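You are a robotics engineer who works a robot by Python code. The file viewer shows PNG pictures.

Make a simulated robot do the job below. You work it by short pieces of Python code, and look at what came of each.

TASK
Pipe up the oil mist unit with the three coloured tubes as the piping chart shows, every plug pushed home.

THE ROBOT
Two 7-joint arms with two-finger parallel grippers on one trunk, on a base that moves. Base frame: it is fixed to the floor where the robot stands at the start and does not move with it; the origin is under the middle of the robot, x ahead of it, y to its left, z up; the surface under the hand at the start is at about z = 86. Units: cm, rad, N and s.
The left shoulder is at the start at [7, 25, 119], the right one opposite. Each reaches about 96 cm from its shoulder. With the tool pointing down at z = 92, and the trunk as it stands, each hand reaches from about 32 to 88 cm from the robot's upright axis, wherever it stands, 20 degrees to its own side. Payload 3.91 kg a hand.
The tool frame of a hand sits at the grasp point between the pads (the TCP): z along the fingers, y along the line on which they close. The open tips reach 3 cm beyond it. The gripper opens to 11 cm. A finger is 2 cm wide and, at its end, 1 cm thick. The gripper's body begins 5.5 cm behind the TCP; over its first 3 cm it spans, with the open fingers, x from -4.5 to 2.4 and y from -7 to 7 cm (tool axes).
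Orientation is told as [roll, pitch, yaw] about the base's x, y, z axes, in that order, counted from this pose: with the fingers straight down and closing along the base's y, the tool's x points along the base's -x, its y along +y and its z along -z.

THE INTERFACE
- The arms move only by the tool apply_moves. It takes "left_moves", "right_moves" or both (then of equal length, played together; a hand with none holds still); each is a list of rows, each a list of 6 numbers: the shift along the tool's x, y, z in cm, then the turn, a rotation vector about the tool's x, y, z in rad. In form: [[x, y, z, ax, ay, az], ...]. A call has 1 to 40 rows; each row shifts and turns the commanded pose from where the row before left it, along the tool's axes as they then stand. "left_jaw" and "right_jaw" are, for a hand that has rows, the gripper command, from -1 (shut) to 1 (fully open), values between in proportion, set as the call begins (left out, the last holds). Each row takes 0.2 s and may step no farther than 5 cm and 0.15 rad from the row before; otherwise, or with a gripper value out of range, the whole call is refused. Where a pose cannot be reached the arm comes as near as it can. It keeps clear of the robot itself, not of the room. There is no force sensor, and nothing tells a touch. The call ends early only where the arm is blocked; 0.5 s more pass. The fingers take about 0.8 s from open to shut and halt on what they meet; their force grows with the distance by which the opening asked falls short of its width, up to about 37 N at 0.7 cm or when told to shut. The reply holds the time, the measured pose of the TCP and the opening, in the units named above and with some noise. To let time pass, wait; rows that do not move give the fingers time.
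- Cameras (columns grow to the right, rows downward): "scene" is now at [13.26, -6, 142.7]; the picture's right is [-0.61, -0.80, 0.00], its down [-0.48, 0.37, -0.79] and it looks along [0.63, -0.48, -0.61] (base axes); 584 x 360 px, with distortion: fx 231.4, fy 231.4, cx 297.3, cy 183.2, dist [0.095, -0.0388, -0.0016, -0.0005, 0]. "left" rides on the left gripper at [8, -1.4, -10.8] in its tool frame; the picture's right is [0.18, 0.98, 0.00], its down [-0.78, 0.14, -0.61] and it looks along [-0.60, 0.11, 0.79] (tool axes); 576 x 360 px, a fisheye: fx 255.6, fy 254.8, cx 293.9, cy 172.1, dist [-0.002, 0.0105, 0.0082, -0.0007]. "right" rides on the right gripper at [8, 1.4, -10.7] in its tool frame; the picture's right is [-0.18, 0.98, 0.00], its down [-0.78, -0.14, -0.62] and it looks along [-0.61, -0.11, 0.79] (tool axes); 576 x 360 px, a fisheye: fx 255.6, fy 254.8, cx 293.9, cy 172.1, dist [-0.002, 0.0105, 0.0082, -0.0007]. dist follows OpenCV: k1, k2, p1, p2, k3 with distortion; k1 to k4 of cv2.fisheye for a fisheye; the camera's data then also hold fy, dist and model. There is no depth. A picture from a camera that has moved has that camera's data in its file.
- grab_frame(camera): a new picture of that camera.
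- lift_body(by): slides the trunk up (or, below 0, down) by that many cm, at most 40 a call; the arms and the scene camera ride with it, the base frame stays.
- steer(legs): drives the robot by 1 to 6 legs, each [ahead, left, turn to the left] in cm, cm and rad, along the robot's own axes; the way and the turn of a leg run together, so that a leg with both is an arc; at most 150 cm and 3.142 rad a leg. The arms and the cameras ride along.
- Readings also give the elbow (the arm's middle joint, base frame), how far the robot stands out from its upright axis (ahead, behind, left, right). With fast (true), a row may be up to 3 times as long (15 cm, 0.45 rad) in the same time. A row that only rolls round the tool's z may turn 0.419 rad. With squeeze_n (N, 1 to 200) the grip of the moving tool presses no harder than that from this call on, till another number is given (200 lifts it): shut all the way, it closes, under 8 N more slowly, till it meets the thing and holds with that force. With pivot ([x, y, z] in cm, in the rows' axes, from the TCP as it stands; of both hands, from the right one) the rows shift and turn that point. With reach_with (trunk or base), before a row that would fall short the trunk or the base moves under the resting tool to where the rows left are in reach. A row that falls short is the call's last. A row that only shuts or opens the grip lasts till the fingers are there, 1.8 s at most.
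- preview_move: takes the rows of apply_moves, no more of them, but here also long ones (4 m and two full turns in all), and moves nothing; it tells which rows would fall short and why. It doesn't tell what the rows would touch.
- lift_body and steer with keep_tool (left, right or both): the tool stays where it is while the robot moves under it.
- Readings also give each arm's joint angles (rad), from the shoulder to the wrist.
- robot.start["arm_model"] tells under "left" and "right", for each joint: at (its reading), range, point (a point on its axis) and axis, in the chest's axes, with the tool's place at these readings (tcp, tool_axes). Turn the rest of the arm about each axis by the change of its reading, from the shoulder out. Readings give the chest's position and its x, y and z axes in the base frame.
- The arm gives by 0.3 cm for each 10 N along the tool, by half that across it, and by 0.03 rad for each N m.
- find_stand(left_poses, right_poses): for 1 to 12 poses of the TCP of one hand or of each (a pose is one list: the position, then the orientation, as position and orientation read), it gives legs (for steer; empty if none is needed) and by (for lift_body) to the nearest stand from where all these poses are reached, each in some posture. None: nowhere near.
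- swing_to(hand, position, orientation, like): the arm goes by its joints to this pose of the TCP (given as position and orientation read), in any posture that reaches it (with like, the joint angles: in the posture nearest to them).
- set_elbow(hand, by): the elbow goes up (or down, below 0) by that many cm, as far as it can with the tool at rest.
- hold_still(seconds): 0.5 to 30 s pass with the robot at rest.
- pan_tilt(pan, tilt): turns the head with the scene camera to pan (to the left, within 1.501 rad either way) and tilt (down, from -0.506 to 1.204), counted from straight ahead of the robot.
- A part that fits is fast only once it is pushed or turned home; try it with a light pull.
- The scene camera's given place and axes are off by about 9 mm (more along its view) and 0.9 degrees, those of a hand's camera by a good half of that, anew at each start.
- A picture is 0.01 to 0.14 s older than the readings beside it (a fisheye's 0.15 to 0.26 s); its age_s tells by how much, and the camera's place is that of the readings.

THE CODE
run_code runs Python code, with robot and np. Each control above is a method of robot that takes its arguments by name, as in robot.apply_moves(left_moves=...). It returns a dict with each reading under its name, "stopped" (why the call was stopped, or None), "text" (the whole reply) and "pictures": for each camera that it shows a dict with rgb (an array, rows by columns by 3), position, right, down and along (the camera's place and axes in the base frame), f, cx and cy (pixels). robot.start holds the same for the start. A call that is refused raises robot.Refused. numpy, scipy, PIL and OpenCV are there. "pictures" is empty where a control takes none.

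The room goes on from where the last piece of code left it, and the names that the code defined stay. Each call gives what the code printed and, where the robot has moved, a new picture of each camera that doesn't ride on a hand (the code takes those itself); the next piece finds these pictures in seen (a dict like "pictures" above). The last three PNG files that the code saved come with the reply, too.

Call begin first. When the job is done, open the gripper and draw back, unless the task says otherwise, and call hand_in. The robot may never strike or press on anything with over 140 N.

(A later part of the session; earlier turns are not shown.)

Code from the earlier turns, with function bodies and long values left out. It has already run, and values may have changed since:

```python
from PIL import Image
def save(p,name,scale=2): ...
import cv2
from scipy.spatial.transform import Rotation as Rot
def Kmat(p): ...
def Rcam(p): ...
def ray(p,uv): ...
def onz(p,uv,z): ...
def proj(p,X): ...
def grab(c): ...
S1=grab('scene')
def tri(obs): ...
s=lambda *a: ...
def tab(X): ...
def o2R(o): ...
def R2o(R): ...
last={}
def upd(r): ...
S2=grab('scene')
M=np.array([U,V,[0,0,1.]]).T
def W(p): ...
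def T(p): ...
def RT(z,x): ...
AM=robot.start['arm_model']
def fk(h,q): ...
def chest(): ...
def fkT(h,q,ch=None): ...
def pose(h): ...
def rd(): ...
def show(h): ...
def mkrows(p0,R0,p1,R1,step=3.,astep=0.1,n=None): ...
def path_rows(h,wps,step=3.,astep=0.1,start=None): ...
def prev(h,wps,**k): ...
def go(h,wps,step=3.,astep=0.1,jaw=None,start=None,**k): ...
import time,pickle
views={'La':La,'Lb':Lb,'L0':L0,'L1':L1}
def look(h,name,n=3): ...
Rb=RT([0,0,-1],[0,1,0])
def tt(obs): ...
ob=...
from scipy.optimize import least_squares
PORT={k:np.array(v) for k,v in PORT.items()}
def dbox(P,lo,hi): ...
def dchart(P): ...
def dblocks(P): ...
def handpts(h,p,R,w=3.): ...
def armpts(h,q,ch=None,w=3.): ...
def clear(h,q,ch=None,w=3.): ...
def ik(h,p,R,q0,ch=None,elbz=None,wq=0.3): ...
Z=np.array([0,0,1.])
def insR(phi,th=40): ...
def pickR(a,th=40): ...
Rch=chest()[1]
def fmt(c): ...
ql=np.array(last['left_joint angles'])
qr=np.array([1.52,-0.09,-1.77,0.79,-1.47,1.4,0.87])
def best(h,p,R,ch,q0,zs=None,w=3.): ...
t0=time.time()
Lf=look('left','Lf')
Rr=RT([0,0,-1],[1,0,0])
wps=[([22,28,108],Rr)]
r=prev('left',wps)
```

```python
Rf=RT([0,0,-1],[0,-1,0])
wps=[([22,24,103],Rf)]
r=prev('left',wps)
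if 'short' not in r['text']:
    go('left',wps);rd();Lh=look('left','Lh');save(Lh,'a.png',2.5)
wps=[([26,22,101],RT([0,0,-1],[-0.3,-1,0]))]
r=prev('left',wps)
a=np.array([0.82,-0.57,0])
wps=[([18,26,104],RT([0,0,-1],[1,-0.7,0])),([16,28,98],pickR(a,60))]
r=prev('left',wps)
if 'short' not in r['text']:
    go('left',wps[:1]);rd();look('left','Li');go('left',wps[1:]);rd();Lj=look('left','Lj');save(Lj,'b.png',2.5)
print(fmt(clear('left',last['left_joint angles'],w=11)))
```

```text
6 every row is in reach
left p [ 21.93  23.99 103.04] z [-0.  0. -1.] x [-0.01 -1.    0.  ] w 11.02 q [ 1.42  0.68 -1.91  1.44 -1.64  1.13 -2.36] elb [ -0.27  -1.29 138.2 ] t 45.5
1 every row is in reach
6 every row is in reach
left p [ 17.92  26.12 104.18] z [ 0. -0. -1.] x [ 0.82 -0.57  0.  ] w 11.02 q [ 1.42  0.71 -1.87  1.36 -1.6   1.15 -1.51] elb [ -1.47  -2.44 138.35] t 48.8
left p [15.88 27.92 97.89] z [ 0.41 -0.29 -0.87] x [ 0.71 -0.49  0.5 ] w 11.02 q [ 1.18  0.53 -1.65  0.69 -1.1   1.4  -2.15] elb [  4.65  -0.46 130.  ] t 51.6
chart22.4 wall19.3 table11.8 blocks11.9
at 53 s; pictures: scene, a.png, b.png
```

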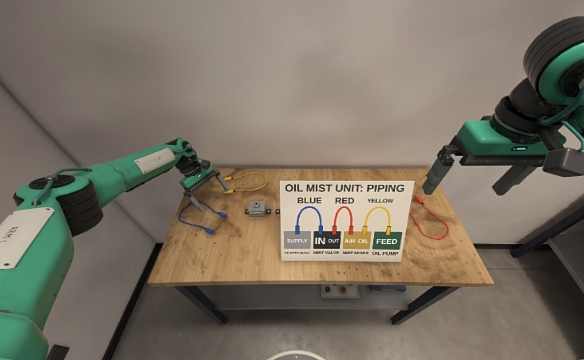

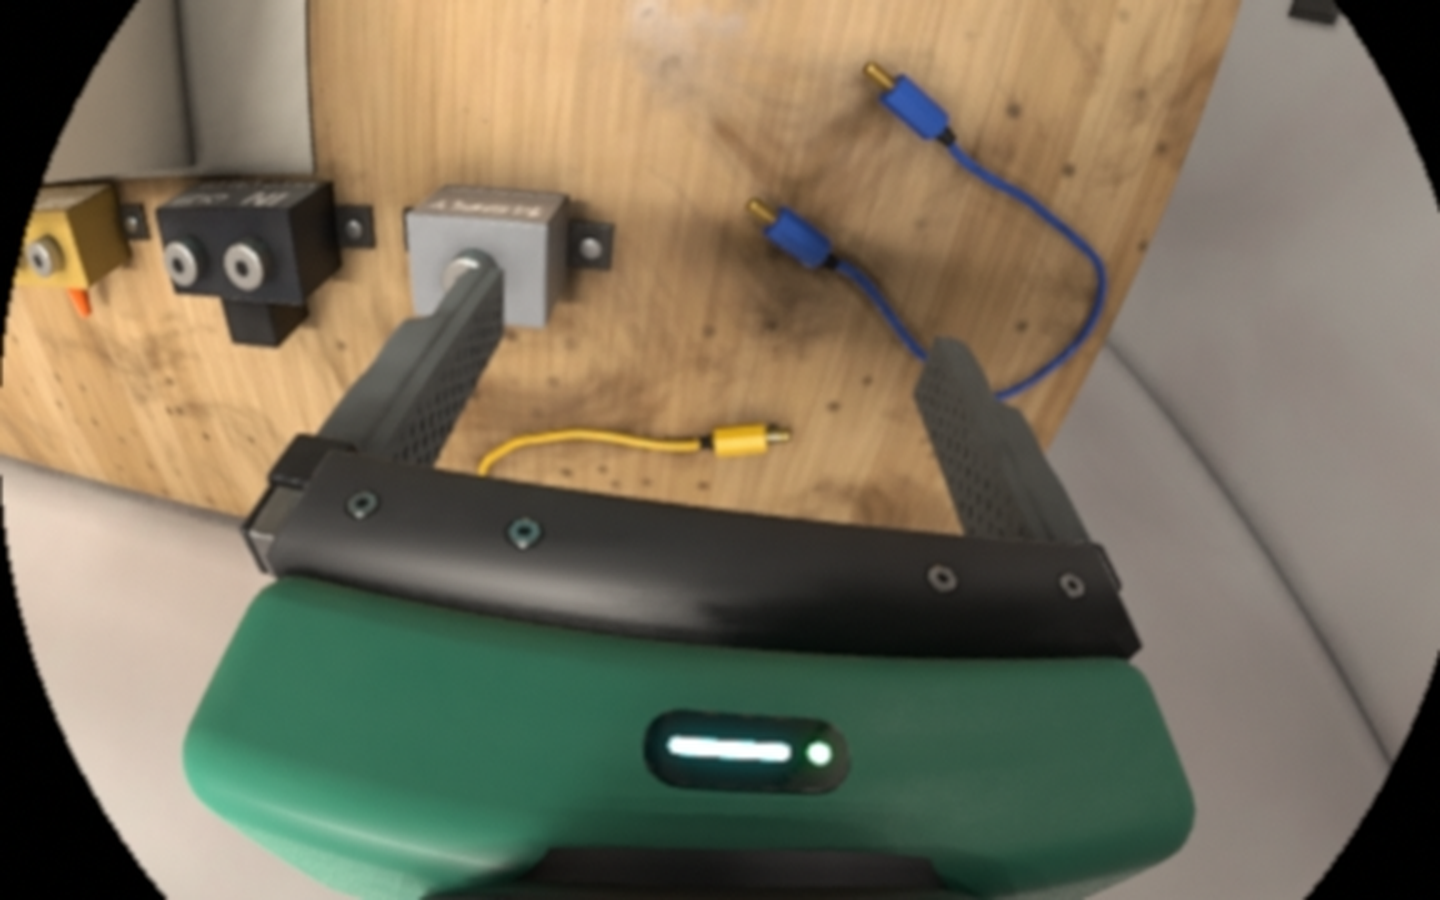

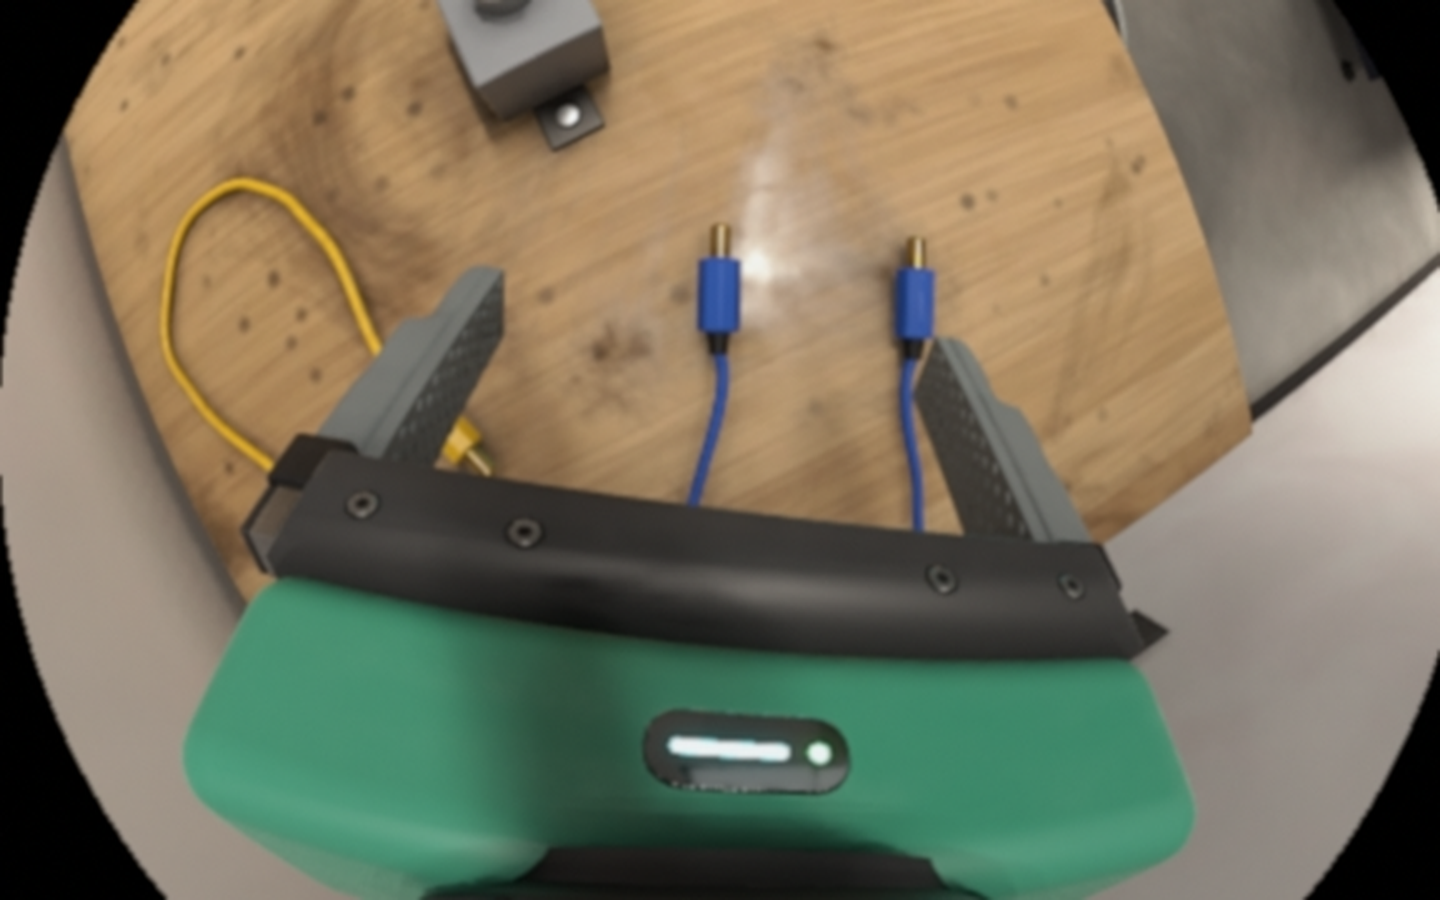

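```python
CAL={'left':np.zeros(6),'right':np.zeros(6)}
def cam(p,c=None):
    """camera in table frame, with mount correction"""
    if c is None: c=CAL.get(p.get('hand'),np.zeros(6))
    Rc=M.T@Rcam(p);u_,_,vt=np.linalg.svd(Rc);Rc=u_@vt
    q=dict(p);q['position']=T(p['position'])+Rc@c[:3];Rc=Rc@cv2.Rodrigues(np.array(c[3:6],float))[0]
    q['right'],q['down'],q['along']=Rc.T;return q
def gmask(h):
    m=np.zeros((360,576),np.uint8);cv2.circle(m,(294,172),280,1,-1)
    if h=='left': poly=[(225,520),(285,425),(395,305),(465,255),(515,260),(515,345),(455,460),(945,520),(900,395),(930,325),(975,330),(1030,400),(1110,535),(1180,630),(1230,900),(160,900)]
    else: poly=[(290,640),(320,545),(410,415),(480,335),(525,338),(545,405),(495,545),(1000,480),(935,350),(935,262),(985,258),(1055,320),(1140,450),(1190,500),(1270,900),(220,900)]
    cv2.fillPoly(m,[(np.array(poly)/2.5).astype(np.int32)],0);return m
def rect(p,z,u0,u1,v0,v1,res=0.1,c=None,mask=False):
    q=cam(p,c);us=np.arange(u0,u1,res);vs=np.arange(v1,v0,-res);UU,VV=np.meshgrid(us,vs)
    uv=proj(q,np.c_[UU.ravel(),VV.ravel(),np.full(UU.size,z)]).astype(np.float32).reshape(*UU.shape,2)
    im=cv2.remap(p['rgb'],uv[...,0],uv[...,1],cv2.INTER_CUBIC)
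    if mask: return im,cv2.remap(gmask(p['hand']),uv[...,0],uv[...,1],cv2.INTER_NEAREST)
    return im
def matches(names,z0,c,box=(1,111,1,51)):
    res=0.1;ims={};
    for n in names:
        im,m=rect(views[n],z0,*box,res,c,True);f=im.astype(np.float32)
        hsv=cv2.cvtColor(im,cv2.COLOR_RGB2HSV)
        wood=(hsv[...,0]>8)&(hsv[...,0]<19)&(hsv[...,1]>45)&(hsv[...,1]<175)
        g=np.log(f.mean(2)+5);g=cv2.GaussianBlur(g,(0,0),1.2)-cv2.GaussianBlur(g,(0,0),7)
        ims[n]=(g,(m>0)&wood)
    tracks=[];H=18;S=9
    for i in range(30,ims[names[0]][0].shape[0]-30,22):
      for j in range(30,ims[names[0]][0].shape[1]-30,22):
        X=np.array([box[0]+j*res,box[3]-i*res,z0])
        ok=[n for n in names if ims[n][1][i-H-3:i+H+3,j-H-3:j+H+3].mean()>0.985]
        dist={n:np.linalg.norm(cam(views[n],c)['position']-X) for n in ok}
        ok=[n for n in ok if dist[n]<52 and (cam(views[n],c)['position'][2]-z0)/dist[n]>0.55]
        if len(ok)<2:continue
        ref=min(ok,key=dist.get);tp=ims[ref][0][i-H:i+H+1,j-H:j+H+1]
        gx=cv2.Sobel(tp,-1,1,0);gy=cv2.Sobel(tp,-1,0,1);ev=np.linalg.eigvalsh([[(gx*gx).mean(),(gx*gy).mean()],[(gx*gy).mean(),(gy*gy).mean()]])
        if ev[0]<4e-4:continue
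        tr=[(ref,proj(cam(views[ref],c),X)[0])]
        for n in ok:
            if n==ref:continue
            r=cv2.matchTemplate(ims[n][0][i-H-S:i+H+S+1,j-H-S:j+H+S+1],tp,cv2.TM_CCOEFF_NORMED)
            a,b=np.unravel_index(r.argmax(),r.shape)
            if r[a,b]<0.75 or a in(0,2*S) or b in(0,2*S):continue
            da=(r[a-1,b]-r[a+1,b])/(2*(r[a-1,b]-2*r[a,b]+r[a+1,b]));db=(r[a,b-1]-r[a,b+1])/(2*(r[a,b-1]-2*r[a,b]+r[a,b+1]))
            tr.append((n,proj(cam(views[n],c),X+[(b+db-S)*res,-(a+da-S)*res,0])[0]))
        if len(tr)>=2:tracks.append(tr)
    return tracks
def calib(names,h,z0=86.,iters=2):
    c=CAL[h].copy()
    for it in range(iters):
        tracks=matches(names,z0,c)
        vi=np.array([names.index(n) for t in tracks for n,_ in t]);ti=np.array([k for k,t in enumerate(tracks) for _ in t]);uv=np.array([x for t in tracks for _,x in t])
        def resid(x,full=False):
            P=np.zeros((len(vi),3))
            for k,n in enumerate(names):
                if (vi==k).any():P[vi==k]=onz(cam(views[n],x[:6]),uv[vi==k],x[6])
            mean=np.array([np.bincount(ti,P[:,d])/np.bincount(ti) for d in(0,1)]).T
            e=P[:,:2]-mean[ti]
            if full:return e
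            return np.r_[e.ravel()/0.05,x[:3]/0.5,x[3:6]/0.01]
        o=least_squares(resid,np.r_[c,z0],loss='soft_l1',x_scale=[1,1,1,.02,.02,.02,1]);c=o.x[:6];z0=o.x[6]
        e=resid(o.x,True);print(len(tracks),len(vi),c[:3],c[3:]*57.3,z0,'med',np.median(np.linalg.norm(e,axis=1)))
    for k,n in enumerate(names):
        if (vi==k).any():print(n,(vi==k).sum(),np.median(e[vi==k],0),end='; ')
    return c,z0
for n in('La','Lb','L0','L1'):views[n]['hand']='left'
t0=time.time()
c,z0=calib(['Lb2','Lc','Ld','Le','Lf','Lg','Lh','Li','Lj'],'left',iters=3);CAL['left']=c;print(time.time()-t0)
```

```text
131 315 [ 0.36  0.57 -0.13] [0.08 0.26 0.21] 85.98183580703889 med 0.052360157409244094
156 490 [ 0.4   0.57 -0.12] [-0.04  0.21  0.25] 85.96886610556895 med 0.06254079915347167
156 487 [ 0.4   0.58 -0.14] [-0.05  0.2   0.26] 85.98034336678226 med 0.061008468021147705
Lc 71 [0.   0.05]; Ld 31 [-0.04 -0.03]; Le 64 [-0.04 -0.11]; Lf 80 [0.02 0.05]; Lg 61 [-0.01 -0.04]; Lh 51 [-0.   -0.03]; Li 69 [-0.01  0.04]; Lj 60 [0.02 0.02]; 14.212370157241821
at 53 s; pictures: none, as the robot has not moved
```

```python
def tt(obs):
    return tri([(cam(views[n] if isinstance(n,str) else n),s(*uv)) for n,uv in obs])
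ob['SUP']+=[('Lf',(913,263))];ob['IN']+=[('Lf',(1104,311)),('Lh',(242,268))];ob['OUT']+=[('Lf',(1160,327)),('Lh',(177,264))];ob['AIR']+=[('Lf',(1280,365)),('Lh',(40,258))];ob['OIL']+=[('Lf',(1314,376))];ob['FEED']+=[('Lf',(1387,405))]
for k,o in ob.items(): print(k,*tt([x for x in o if x[0]!='Lb' or len(o)<4]))
from PIL import ImageDraw
def zoom(p,X,half=3.,N=480,up=(0,0,1),marks=(),lines=(),gain=1.):
    q=cam(p) if 'hand' in p else cam(p,np.zeros(6));X=np.array(X,float);d=X-q['position'];D=np.linalg.norm(d);d/=D
    r=np.cross(d,up);r/=np.linalg.norm(r);dn=np.cross(d,r)
    g=(np.arange(N)-N/2)*2*half/N;A,B=np.meshgrid(g,g)
    uv=proj(q,X+A.reshape(-1,1)*r+B.reshape(-1,1)*dn).astype(np.float32).reshape(N,N,2)
    a=cv2.remap(p['rgb'],uv[...,0],uv[...,1],cv2.INTER_CUBIC)
    if gain!=1:a=np.clip(a*float(gain),0,255).astype(np.uint8)
    im=Image.fromarray(a);dr=ImageDraw.Draw(im)
    def to(P):
        P=np.array(P,float)-q['position'];P=P*D/(P@d);return (N/2+P@r*N/2/half,N/2+P@dn*N/2/half)
    for m in marks:
        x,y=to(m);dr.line([x-5,y,x+5,y],fill=(0,255,0));dr.line([x,y-5,x,y+5],fill=(0,255,0))
    for L in lines: dr.line([to(P) for P in L],fill=(0,255,255))
    im.back=lambda x,y:(q,proj(q,X+(x-N/2)*2*half/N*r+(y-N/2)*2*half/N*dn)[0])
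    im.to=to
    return im
def sheet(ims,name,cols=3):
    w,h=ims[0].size;rows=(len(ims)+cols-1)//cols;o=Image.new('RGB',(w*min(cols,len(ims)),h*rows))
    for i,im in enumerate(ims):o.paste(im,(w*(i%cols),h*(i//cols)))
    o.save(name)
b1=tt([('Lj',(719,296)),('Lh',(798,238)),('Lg',(750,234)),('Lf',(635,224))]);print(b1)
b2=tt([('Lj',(914,305)),('Lh',(916,108)),('Lg',(858,315)),('Lf',(562,329))]);print(b2)
y1=tt([('Lh',(740,440)),('Lg',(527,198)),('Lc',(366,76))]);print(y1)
sheet([zoom(views[n],X) for n,X in[('Lj',b1[0]),('Lh',b1[0]),('Lg',b1[0]),('Lj',y1[0]),('Lh',y1[0]),('Lf',PORT['SUP'])]],'a.png')
sheet([zoom(views[n],X,7,700) for n,X in[('Lh',[45.6,26,89]),('Lh',[62,26,89]),('L0',[45.6,26,89]),('L0',[62,26,89])]],'b.png',2)
```

```text
SUP [31.98 28.13 91.56] [0.14 0.09 0.08 0.03]
IN [43.69 28.18 91.57] [0.11 0.09 0.07 0.01 0.09]
OUT [48.15 28.19 91.55] [0.06 0.06 0.09 0.02 0.06]
AIR [60.79 28.23 91.38] [0.07 0.13 0.02 0.1 ]
OIL [65.17 28.28 91.49] [0.07 0.14 0.09]
FEED [77.92 28.32 91.53] [0.08 0.03 0.05]
bottle [77.73 32.68 90.73] [0.41 0.1  0.34]
nozzle [62.84 34.04 87.98] [0.28 0.09 0.2 ]
sol [46.02 32.44 89.75] [0.2  0.06 0.15]
guss1top [ 51.15  19.78 106.68] [0.16 0.16]
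guss1bot [51.   25.15 88.91] [0.31 0.31]
chTR [ 84.24  22.68 112.62] [0.43 0.26 0.21]
red1 [92.28 30.91 87.33] [0.61 0.32 0.33]
red2 [99.68 34.02 87.28] [0.6  0.2  0.41]
blue1 [18.31 25.96 87.05] [0.05 0.12 0.08]
blue2 [14.55 18.94 87.08] [0.09 0.15 0.08]
yel1 [18.7  37.94 87.22] [0.06 0.16 0.12]
(array([18.2 , 25.96, 86.94]), array([0.12, 0.1 , 0.11, 0.19]))
(array([14.54, 18.91, 86.9 ]), array([0.12, 0.12, 0.07, 0.15]))
(array([18.59, 37.95, 86.92]), array([0.07, 0.13, 0.08]))
at 53 s; pictures: a.png, b.png
```

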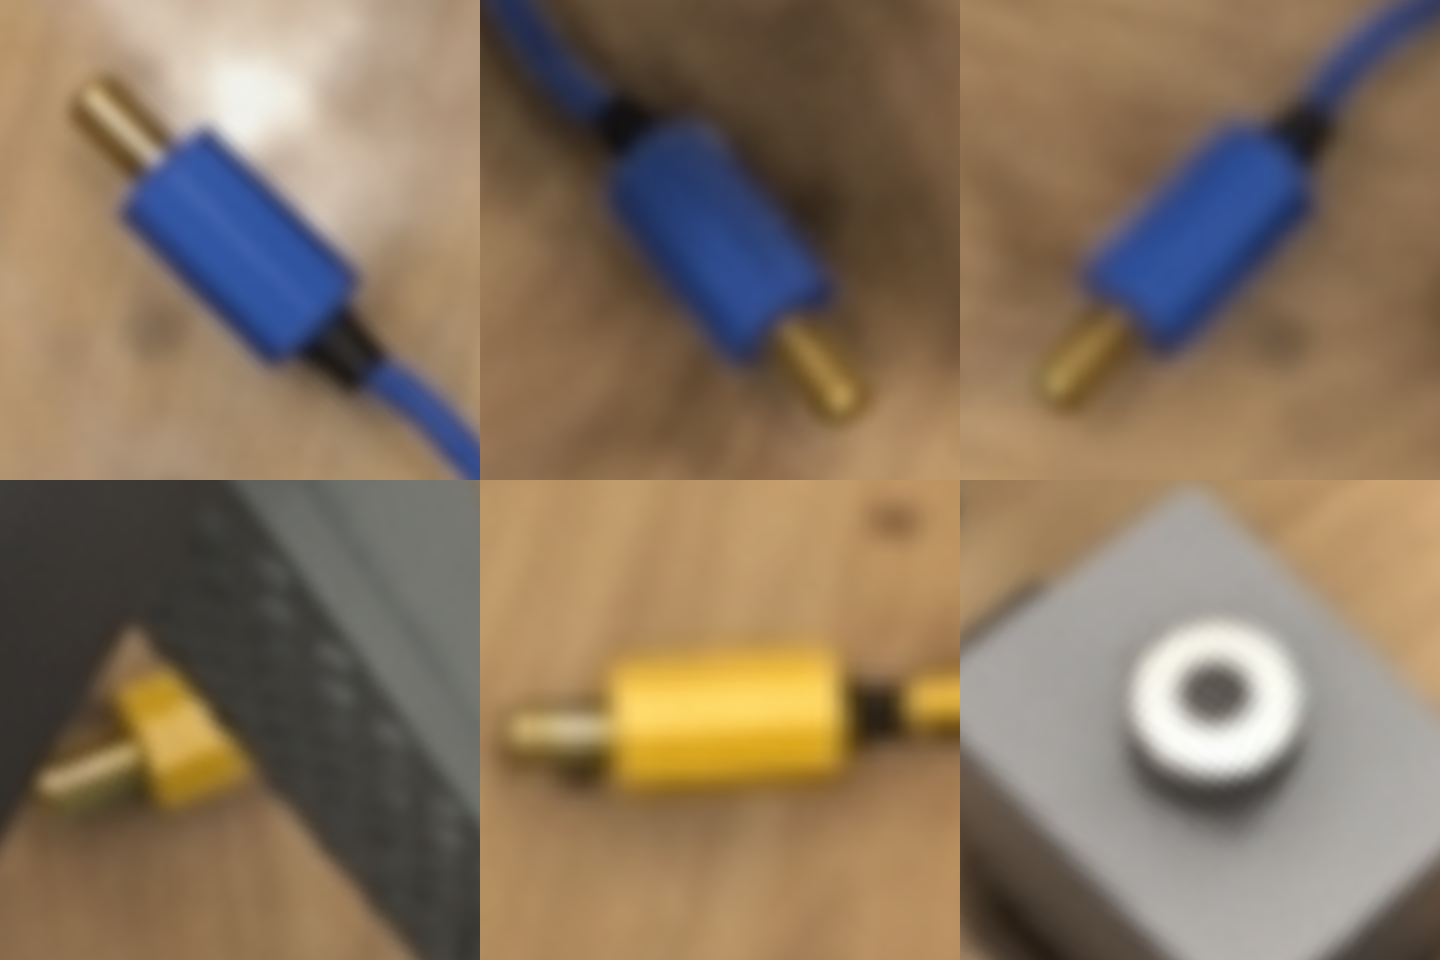

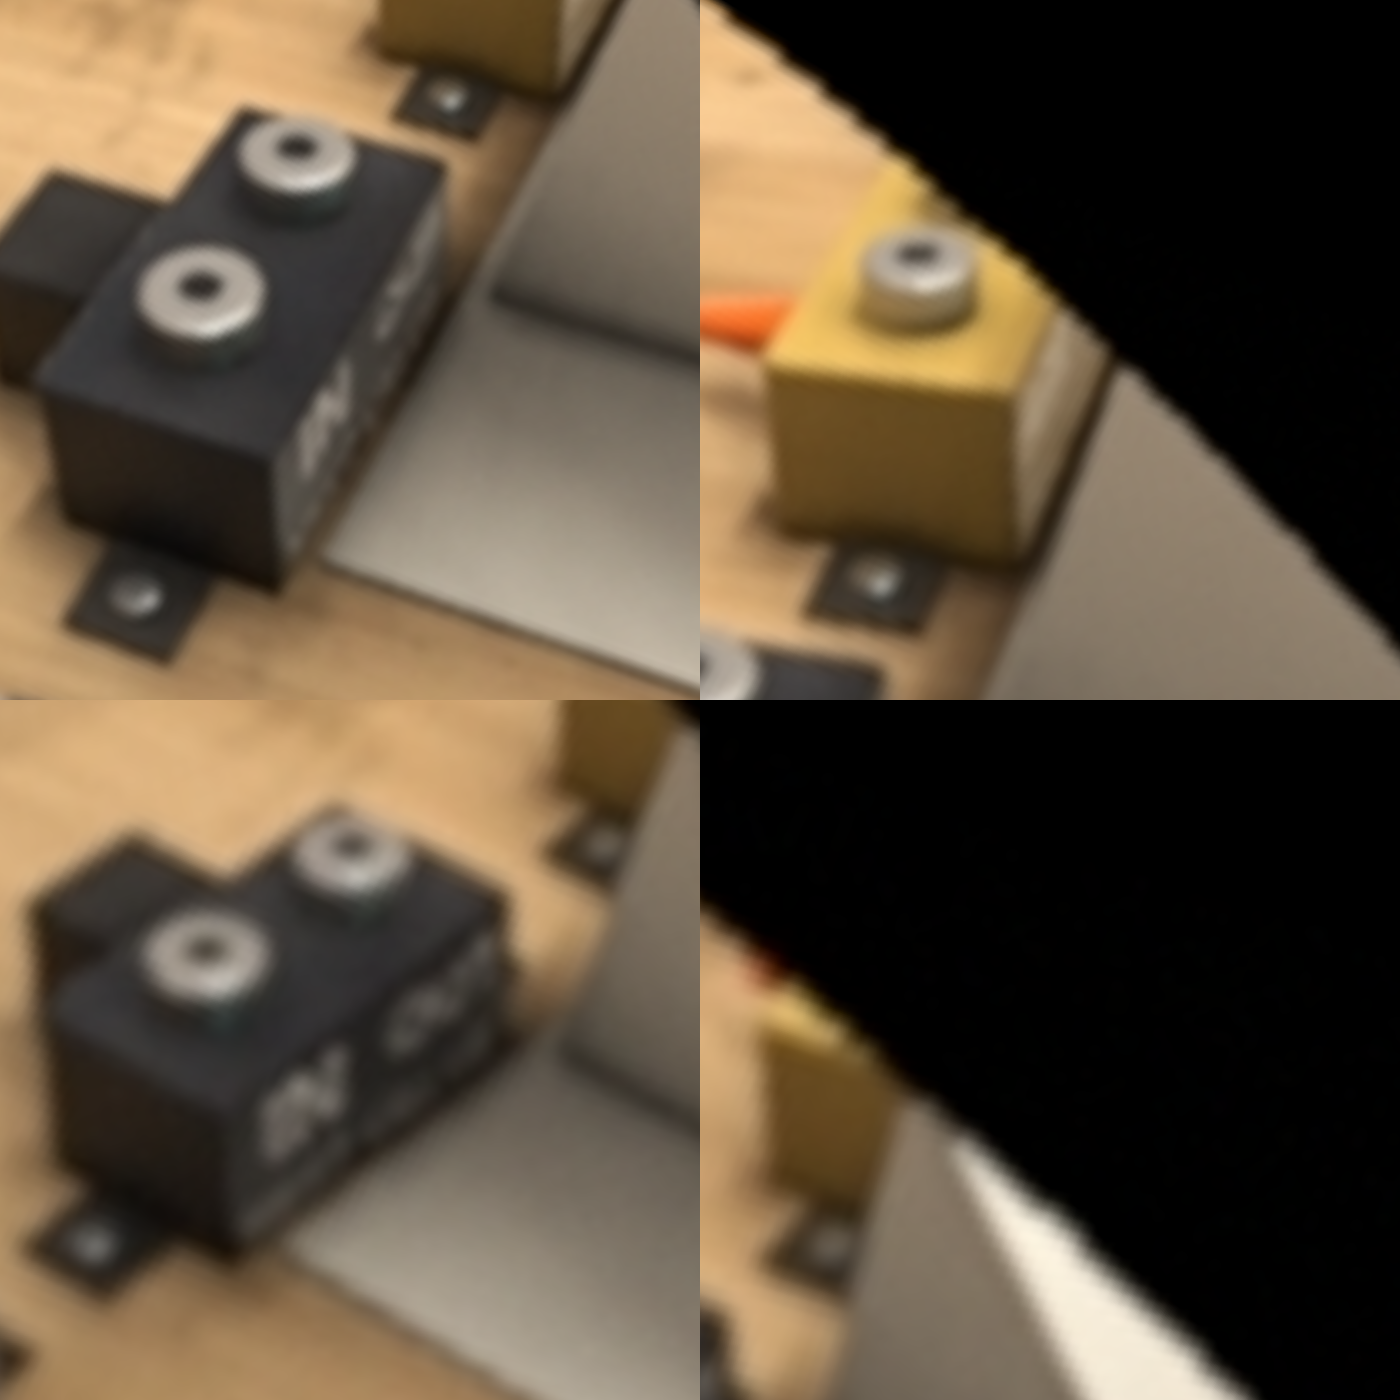

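```python
PORT={'SUP':[31.98,28.13,91.55],'IN':[43.69,28.18,91.55],'OUT':[48.15,28.19,91.55],'AIR':[60.76,28.24,91.55],'OIL':[65.17,28.27,91.55],'FEED':[77.9,28.32,91.55]}
PORT={k:np.array(v) for k,v in PORT.items()}
def toolcam(p):
    q=cam(p);tp,tR=p['pose'];o=dict(q);o['position']=tR.T@(q['position']-tp)
    for k in('right','down','along'):o[k]=tR.T@q[k]
    return o
def onplane(q,uv,P0,n):
    d=ray(q,uv);n=np.array(n,float);t=((np.array(P0)-q['position'])@n)/(d@n);return q['position']+d*t[:,None]
tc=toolcam(views['Lj']);print(tc['position'])
def fingerview(p,y,res=0.02):
    tc=toolcam(p);xs=np.arange(3,-3,-res);zs=np.arange(-5,5,res);ZZ,XX=np.meshgrid(zs,xs)
    uv=proj(tc,np.c_[XX.ravel(),np.full(XX.size,y),ZZ.ravel()]).astype(np.float32).reshape(*XX.shape,2)
    im=Image.fromarray(np.clip(cv2.remap(p['rgb'],uv[...,0],uv[...,1],cv2.INTER_CUBIC)*1.5,0,255).astype(np.uint8));d=ImageDraw.Draw(im)
    for x in(-1,0,1):
        for z in range(-4,5):
            a,b=(z+5)/res,(3-x)/res;d.line([a-3,b,a+3,b],fill=(0,255,0));d.line([a,b-3,a,b+3],fill=(0,255,0))
    return im
sheet([fingerview(views[n],y) for n in('Lj','Lg') for y in(-5.51,5.51)],'a.png',2)
```

```text
[  7.68  -1.11 -11.17]
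at 53 s; pictures: a.png
```

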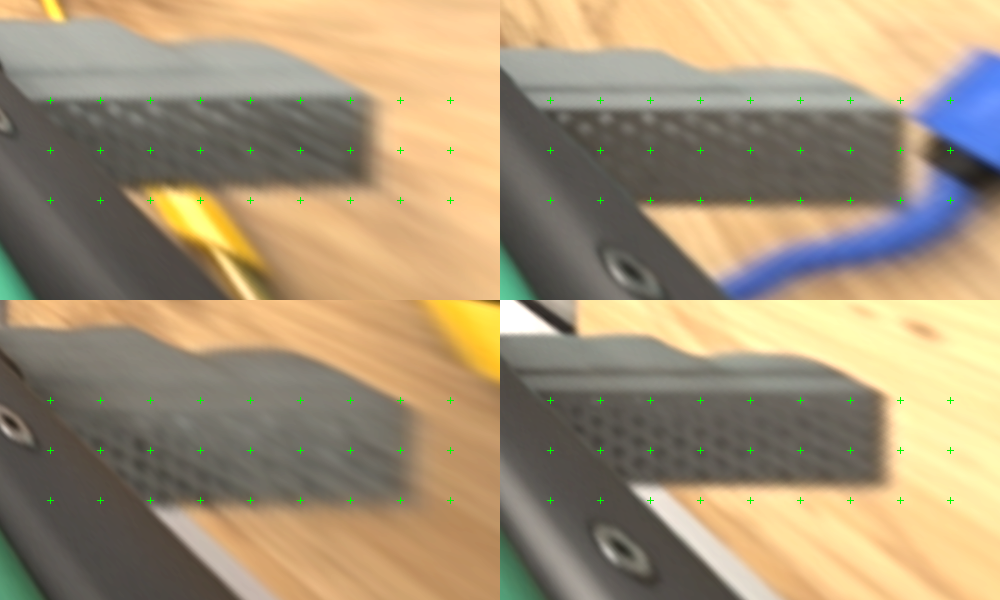

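```python
for n,p in views.items():
    if 'pose' in p:
        tp,tR=p['pose'];q=cam(p,np.zeros(6));fp,fR,_,_=fkT('left',p['q'],p['chest'])
        print(n,tR.T@(q['position']-tp),100*tR.T@q['along'],'| fk',fR.T@(q['position']-fp),100*fR.T@q['along'])
for i in range(4):
    r=upd(robot.hold_still(seconds=0.5+i));p=grab('left');tp,tR=pose('left');print(tp,T(p['position']),tR.T@(T(p['position'])-tp),r['left_orientation'],r['chest position'])
```

```text
Lb2 [  8.09  -1.4  -10.81] [-60.5   11.17  78.83] | fk [  8.53  -1.4  -10.4 ] [-60.87  11.14  78.57]
Lc [  7.97  -1.36 -10.53] [-60.34  11.08  78.97] | fk [  8.32  -1.27 -10.17] [-60.64  10.92  78.76]
Ld [  7.96  -1.49 -10.78] [-60.33  11.3   78.95] | fk [  8.2   -1.26 -10.48] [-60.72  11.04  78.7 ]
Le [  8.05  -1.36 -10.8 ] [-60.62  11.2   78.74] | fk [  8.32  -1.35 -10.42] [-60.97  11.14  78.48]
Lf [  8.14  -1.25 -10.78] [-60.5   10.63  78.91] | fk [  8.42  -1.23 -10.4 ] [-60.73  10.84  78.71]
Lg [  8.1   -1.36 -10.57] [-60.7   10.85  78.73] | fk [  8.07  -1.77 -10.42] [-60.68  11.18  78.69]
Lh [  7.93  -1.51 -10.85] [-60.48  11.13  78.86] | fk [  7.61  -1.53 -10.59] [-60.18  11.05  79.1 ]
Li [  8.06  -1.56 -10.7 ] [-60.67  11.15  78.71] | fk [  7.73  -1.85 -10.54] [-60.48  11.53  78.8 ]
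Lj [  7.97  -1.57 -10.71] [-60.48  10.79  78.9 ] | fk [  7.79  -1.84 -10.66] [-60.21  11.09  79.08]
[15.92 27.9  97.92] [ 18.14  28.33 111.17] [  7.97  -1.59 -10.71] [0.003, 0.521, 0.556] [6.37, -11.58, 143.62]
[15.92 27.91 97.92] [ 18.14  28.33 111.17] [  7.97  -1.57 -10.71] [0.003, 0.521, 0.556] [6.37, -11.58, 143.62]
[15.92 27.91 97.92] [ 18.14  28.33 111.17] [  7.98  -1.58 -10.7 ] [0.003, 0.521, 0.556] [6.37, -11.58, 143.62]
[15.92 27.91 97.92] [ 18.14  28.33 111.17] [  7.98  -1.58 -10.7 ] [0.003, 0.521, 0.556] [6.37, -11.58, 143.62]
at 61 s; pictures: scene
```

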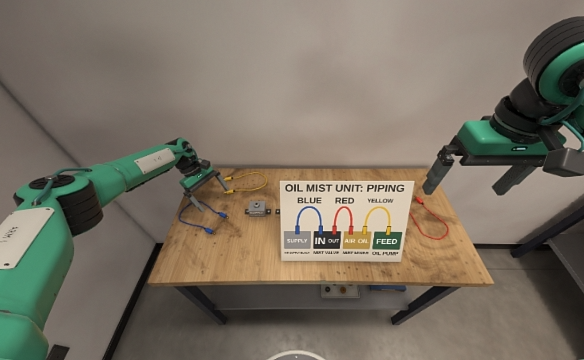

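```python
MS={'left':[],'right':[]};MOUNT={}
def addmount(p):
    tp,tR=p['pose_rd'];q=cam(p,np.zeros(6));MS[p['hand']].append((tR.T@(q['position']-tp),tR.T@Rcam(q)))
def fitmount(h):
    MOUNT[h]=(np.mean([m[0] for m in MS[h]],0),Rot.from_matrix([m[1] for m in MS[h]]).mean().as_matrix());print(h,MOUNT[h][0],MOUNT[h][1].T*100,len(MS[h]))
def campose(p):
    q=cam(p,np.zeros(6));t,Rm=MOUNT[p['hand']];R=Rcam(q)@Rm.T;return q['position']-R@t,R
for n,p in views.items():
    if 'pose' in p: p['pose_rd']=p['pose'];addmount(p)
fitmount('left')
for n,p in views.items():
    if 'pose' in p: p['pose']=campose(p)
def look(h,name=None,n=2,wait=0.8):
    if wait: upd(robot.hold_still(seconds=wait))
    ps=[grab(h) for _ in range(n)]
    p=dict(ps[0]); p['rgb']=np.mean([q['rgb'].astype(float) for q in ps],0).round().astype(np.uint8)
    p['hand']=h;p['pose_rd']=pose(h);p['q']=np.array(last[h+'_joint angles']);p['chest']=chest();p['w']=last[h+'_width']
    addmount(p);p['pose']=campose(p) if h in MOUNT else p['pose_rd']
    if name: views[name]=p
    return p
print(toolcam(views['Lj'])['position'])
sheet([fingerview(views[n],y) for n in('Lj','Lg') for y in(-5.51,5.51)],'a.png',2)
```

```text
left [  8.03  -1.43 -10.73] [[ 17.88  98.39  -0.04]
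 [-77.58  14.08 -61.51]
 [-60.51  11.03  78.84]] 9
[  7.74  -0.97 -11.19]
at 61 s; pictures: a.png
```

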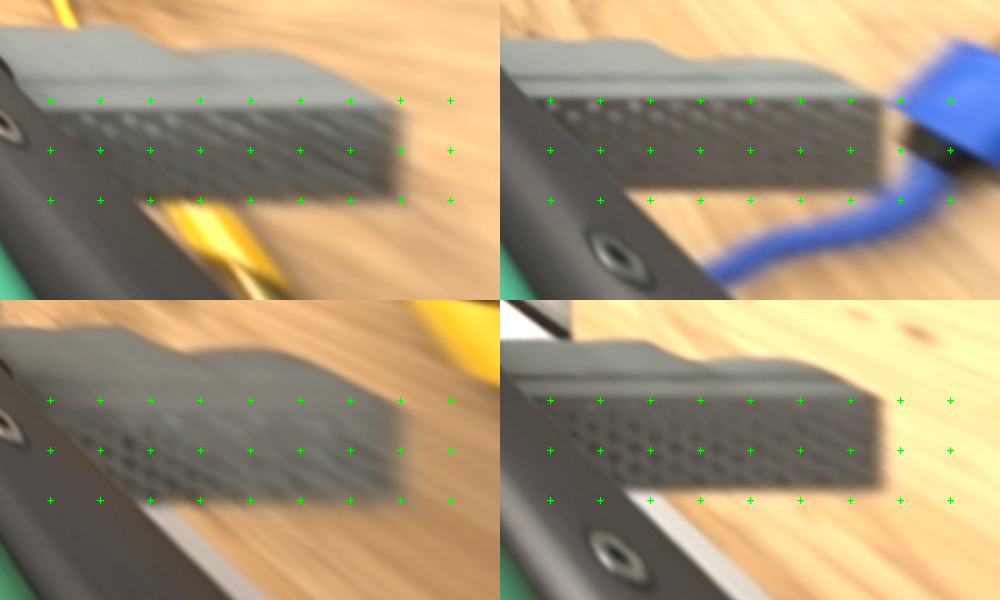

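```python
go('left',[([14,18,122],RT([0,0,-1],[1,0,0]))])
c,_=chest();print(c)
r=upd(robot.steer(legs=[[6,-(55-c[0]),0]]));c,_=chest();print(c,r['robot x, y, heading'])
r=upd(robot.steer(legs=[[-27.5-c[1],0,0]]));c,_=chest();print(c,r['robot x, y, heading'])
show('left');show('right')
upd(robot.pan_tilt(pan=0,tilt=0.95))
p=look('left','Lk');save(p,'a.png',2)
```

```text
left p [ 14.18  18.1  121.99] z [ 0.  0. -1.] x [1. 0. 0.] w 11.02 q [ 1.71  1.01 -1.81  1.78 -1.53  1.43 -0.81] elb [ -9.51 -10.6  146.44] t 63.4
[ 48.28 -39.61 143.61]
[ 54.98 -33.3  143.6 ] [9.04, -19.7, -0.407]
[ 54.84 -27.28 143.59] [14.68, -22.47, -0.406]
left p [ 20.95  30.43 121.91] z [ 0. -0. -1.] x [ 1. -0.  0.] w 11.02 q [ 1.71  1.01 -1.81  1.78 -1.53  1.43 -0.81] elb [ -3.01   1.98 146.25] t 66.8
right p [ 83.81  12.97 137.27] z [ 0. -0. -1.] x [ 0. -1.  0.] w 10.99 q [ 1.33  1.07 -0.86  2.28 -1.32  2.02 -1.92] elb [114.38  -0.38 140.03] t 66.8
at 69 s; pictures: scene, a.png
```

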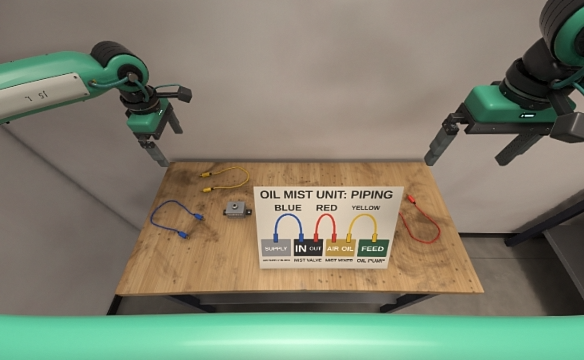

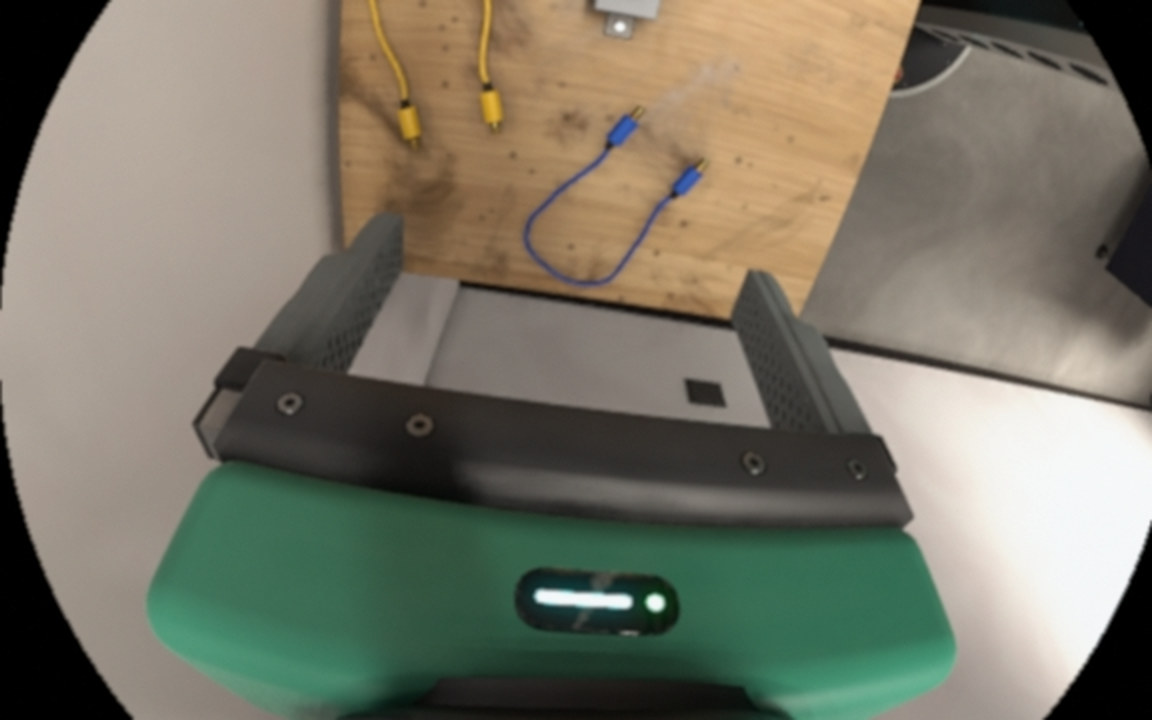

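```python
upd(robot.lift_body(by=-10));rd();print(chest()[0])
def simpath(h,wps,q0=None,n=4,w=3.,verbose=True):
    q=np.array(last[h+'_joint angles']) if q0 is None else q0;p0,R0,_,_=fkT(h,q);worst={}
    for p1,R1 in wps:
        p1=np.array(p1,float);R1=R0 if R1 is None else R1;rv=Rot.from_matrix(R0.T@R1).as_rotvec()
        for i in range(1,n+1):
            q,e=ik(h,p0+(p1-p0)*i/n,R0@Rot.from_rotvec(rv*i/n).as_matrix(),q);c=clear(h,q,w=w);c['-err']=-e
            for k,v in c.items():worst[k]=min(worst.get(k,99),v)
        p0,R0=p1,R1
        if verbose:print(' sim',p1,q,fmt(c))
    print(' worst',fmt(worst));return q
ar=np.array([-0.4,0.92,0])
wr=[([100,22,122],RT([0,0,-1],[0,-1,0])),([99,24,107],RT([0,0,-1],[-0.3,-1,0])),([98,30,106],RT([0,0,-1],[-1,0,0])),([98,36,108],RT([0,0,-1],[0,1,0])),([96,32,104],RT([0,0,-1],ar)),([97,30,98],pickR(ar,60))]
simpath('right',wr,w=11);r=prev('right',wr)
```

```text
[ 54.96 -27.54 133.64]
 sim [100.  22. 122.] [ 1.16  1.28 -0.89  1.9  -1.59  1.88 -2.56] chart13.3 wall30.8 table35.9 blocks33.6 -err-0.0
 sim [ 99.  24. 107.] [ 0.94  1.23 -1.01  1.85 -1.77  1.59 -2.29] chart8.0 wall27.8 table20.9 blocks20.2 -err-0.0
 sim [ 98.  30. 106.] [ 0.96  1.07 -0.97  1.67 -1.85  1.65 -1.07] chart8.9 wall20.6 table19.9 blocks22.8 -err-0.0
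 sim [ 98.  36. 108.] [ 1.    0.9  -0.86  1.46 -1.94  1.76  0.4 ] chart11.7 wall11.1 table21.9 blocks19.6 -err-0.0
 sim [ 96.  32. 104.] [ 0.91  0.97 -0.91  1.61 -1.92  1.67  0.09] chart7.5 wall15.2 table17.9 blocks15.6 -err-0.0
 sim [97. 30. 98.] [ 0.52  1.19 -0.79  1.8  -2.    0.9   0.11] chart8.4 wall23.4 table11.8 blocks13.0 -err-0.0
 worst chart6.3 wall11.1 table11.8 blocks13.0 -err-0.0
20 every row is in reach
at 71 s; pictures: scene
```

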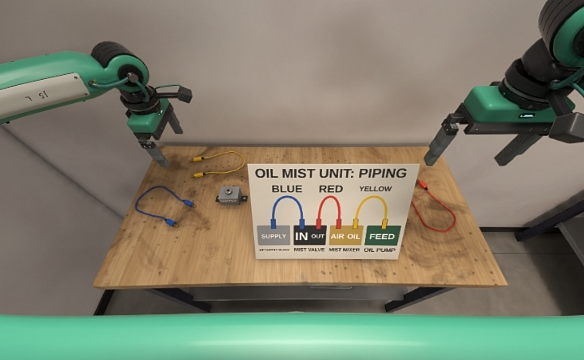

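```python
def dchart(P):
    a=np.array([7.,86.5]);b=np.array([22.6,112.6]);e=(b-a)/np.linalg.norm(b-a);n=np.array([e[1],-e[0]])
    Q=np.c_[P[:,0],(P[:,1:]-a)@e,(P[:,1:]-a)@n]
    d=dbox(Q,[42.6,0,-0.3],[84.3,np.linalg.norm(b-a),0.3])
    for ug in(51.1,75.8):
        d=np.minimum(d,np.maximum(dbox(P,[ug-.3,7,86],[ug+.3,25.5,107]),np.maximum(-Q[:,2],(P[:,1]-25.5+(P[:,2]-86.5)*0.28)/1.04)))
    return d
def dblocks(P):
    ds=[dbox(P,[uc-w,25.6,86],[uc+w,vb,90.6]) for uc,w,vb in[(32,3,31),(45.9,4.3,34.3),(63,4.3,31),(77.9,2.8,34.6)]]
    return np.min(ds,0)
for i,wp in enumerate(wr):
    r=go('right',[wp])
    if r['stopped']:break
    look('right','Ra%d'%i);print(fmt(clear('right',last['right_joint angles'],w=11)))
fitmount('right')
names=['Ra%d'%i for i in range(6)]
for n in names:views[n]['pose']=campose(views[n])
c,z0=calib(names,'right',iters=3);CAL['right']=c
sheet([Image.fromarray(views[n]['rgb']) for n in names],'a.png',2)
```

```text
right p [ 99.88  22.06 122.02] z [ 0. -0. -1.] x [ 0. -1.  0.] w 10.99 q [ 1.32  1.32 -1.08  1.92 -1.55  1.82 -2.55] elb [118.09  -9.2  131.83] t 73.3
chart12.9 wall31.2 table36.2 blocks34.2
right p [ 99.16  23.93 106.88] z [-0.  0. -1.] x [-0.29 -0.96  0.  ] w 10.99 q [ 1.17  1.28 -1.28  1.87 -1.71  1.51 -2.27] elb [117.48  -8.27 128.82] t 75.9
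chart7.7 wall28.1 table21.2 blocks20.5
right p [ 97.89  29.86 106.23] z [ 0.  0. -1.] x [-1.  0. -0.] w 10.99 q [ 1.15  1.12 -1.22  1.69 -1.75  1.56 -1.03] elb [115.2   -3.28 126.37] t 79.8
chart8.4 wall21.1 table20.3 blocks23.0
right p [ 98.01  36.04 107.87] z [ 0.01 -0.   -1.  ] x [ 0.01  1.   -0.  ] w 10.99 q [ 1.17  0.98 -1.14  1.48 -1.8   1.64  0.45] elb [111.81   1.35 125.09] t 84.1
chart11.0 wall11.5 table22.0 blocks20.4
right p [ 96.08  32.09 103.98] z [-0. -0. -1.] x [-0.4   0.92 -0.  ] w 10.99 q [ 1.09  1.04 -1.18  1.62 -1.8   1.55  0.13] elb [113.6   -1.11 124.28] t 86.1
chart7.1 wall15.6 table18.2 blocks16.4
right p [96.91 29.92 98.14] z [-0.2   0.46 -0.86] x [-0.35  0.79  0.5 ] w 10.99 q [ 0.78  1.27 -1.13  1.83 -1.97  0.79  0.18] elb [117.4  -10.77 124.81] t 88.6
chart7.9 wall24.0 table12.2 blocks12.6
right [  7.97   1.51 -10.72] [[-17.88  98.39  -0.01]
 [-77.5  -14.09 -61.6 ]
 [-60.61 -11.    78.77]] 6
116 285 [ 0.33  0.07 -0.16] [-0.57 -0.68  0.61] 85.96759945416564 med 0.045284345736193596
134 392 [ 0.46  0.16 -0.21] [-0.51 -0.78  0.54] 85.95335537652774 med 0.06167511561526242
135 393 [ 0.47  0.14 -0.22] [-0.55 -0.79  0.54] 85.95239604017394 med 0.06194070911173658
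Ra0 28 [ 0.07 -0.11]; Ra1 83 [0.01 0.  ]; Ra2 49 [-0.01  0.09]; Ra3 111 [-0.05 -0.03]; Ra4 53 [0.   0.05]; Ra5 69 [0.04 0.03];
at 89 s; pictures: scene, a.png
```

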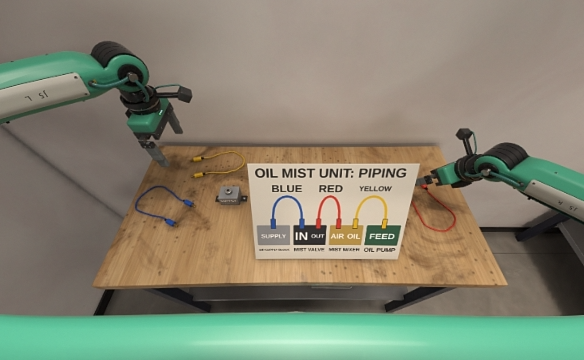

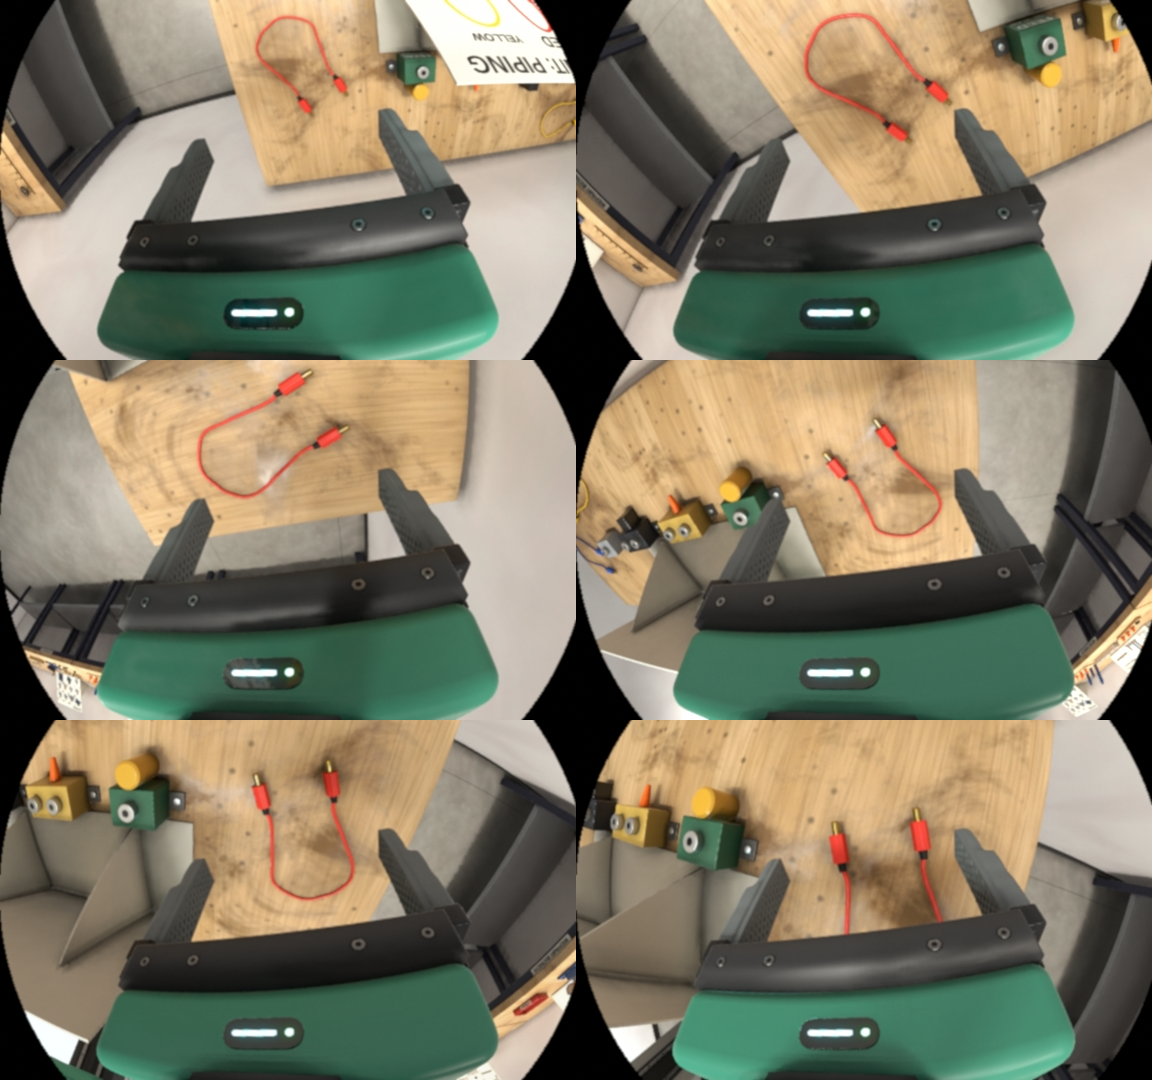

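```python
def circ(c,r,n=24): return [np.array(c)+r*np.array([np.cos(t),np.sin(t),0]) for t in np.linspace(0,2*np.pi,n+1)]
sheet([zoom(views[n],PORT[k],2.5,400,marks=[PORT[k]],lines=[circ(PORT[k],1.1)]) for n,k in[('Ra1','FEED'),('Ra4','FEED'),('Ra5','FEED'),('Ra4','OIL'),('Ra5','OIL'),('Ra5','AIR')]],'a.png')
sheet([fingerview(views[n],y) for n in('Ra5',) for y in(-5.5,5.5)],'b.png',2)
def topview(p,z,u0,u1,v0,v1,res=0.025,grid=1):
    im=Image.fromarray(rect(p,z,u0,u1,v0,v1,res));d=ImageDraw.Draw(im)
    for u in np.arange(np.ceil(u0/grid)*grid,u1,grid):
        d.text(((u-u0)/res-6,2),'%g'%u,fill=(0,0,0))
        for v in np.arange(np.ceil(v0/grid)*grid,v1,grid):
            x,y=(u-u0)/res,(v1-v)/res;d.ellipse([x-1,y-1,x+1,y+1],fill=(0,255,0))
    for v in np.arange(np.ceil(v0/grid)*grid,v1,grid):d.text((2,(v1-v)/res-5),'%g'%v,fill=(0,0,0))
    return im
sheet([topview(views[n],86.8,88,104,27,39) for n in('Ra2','Ra3','Ra4','Ra5')],'c.png',2)
```

```text
at 89 s; pictures: a.png, b.png, c.png
```

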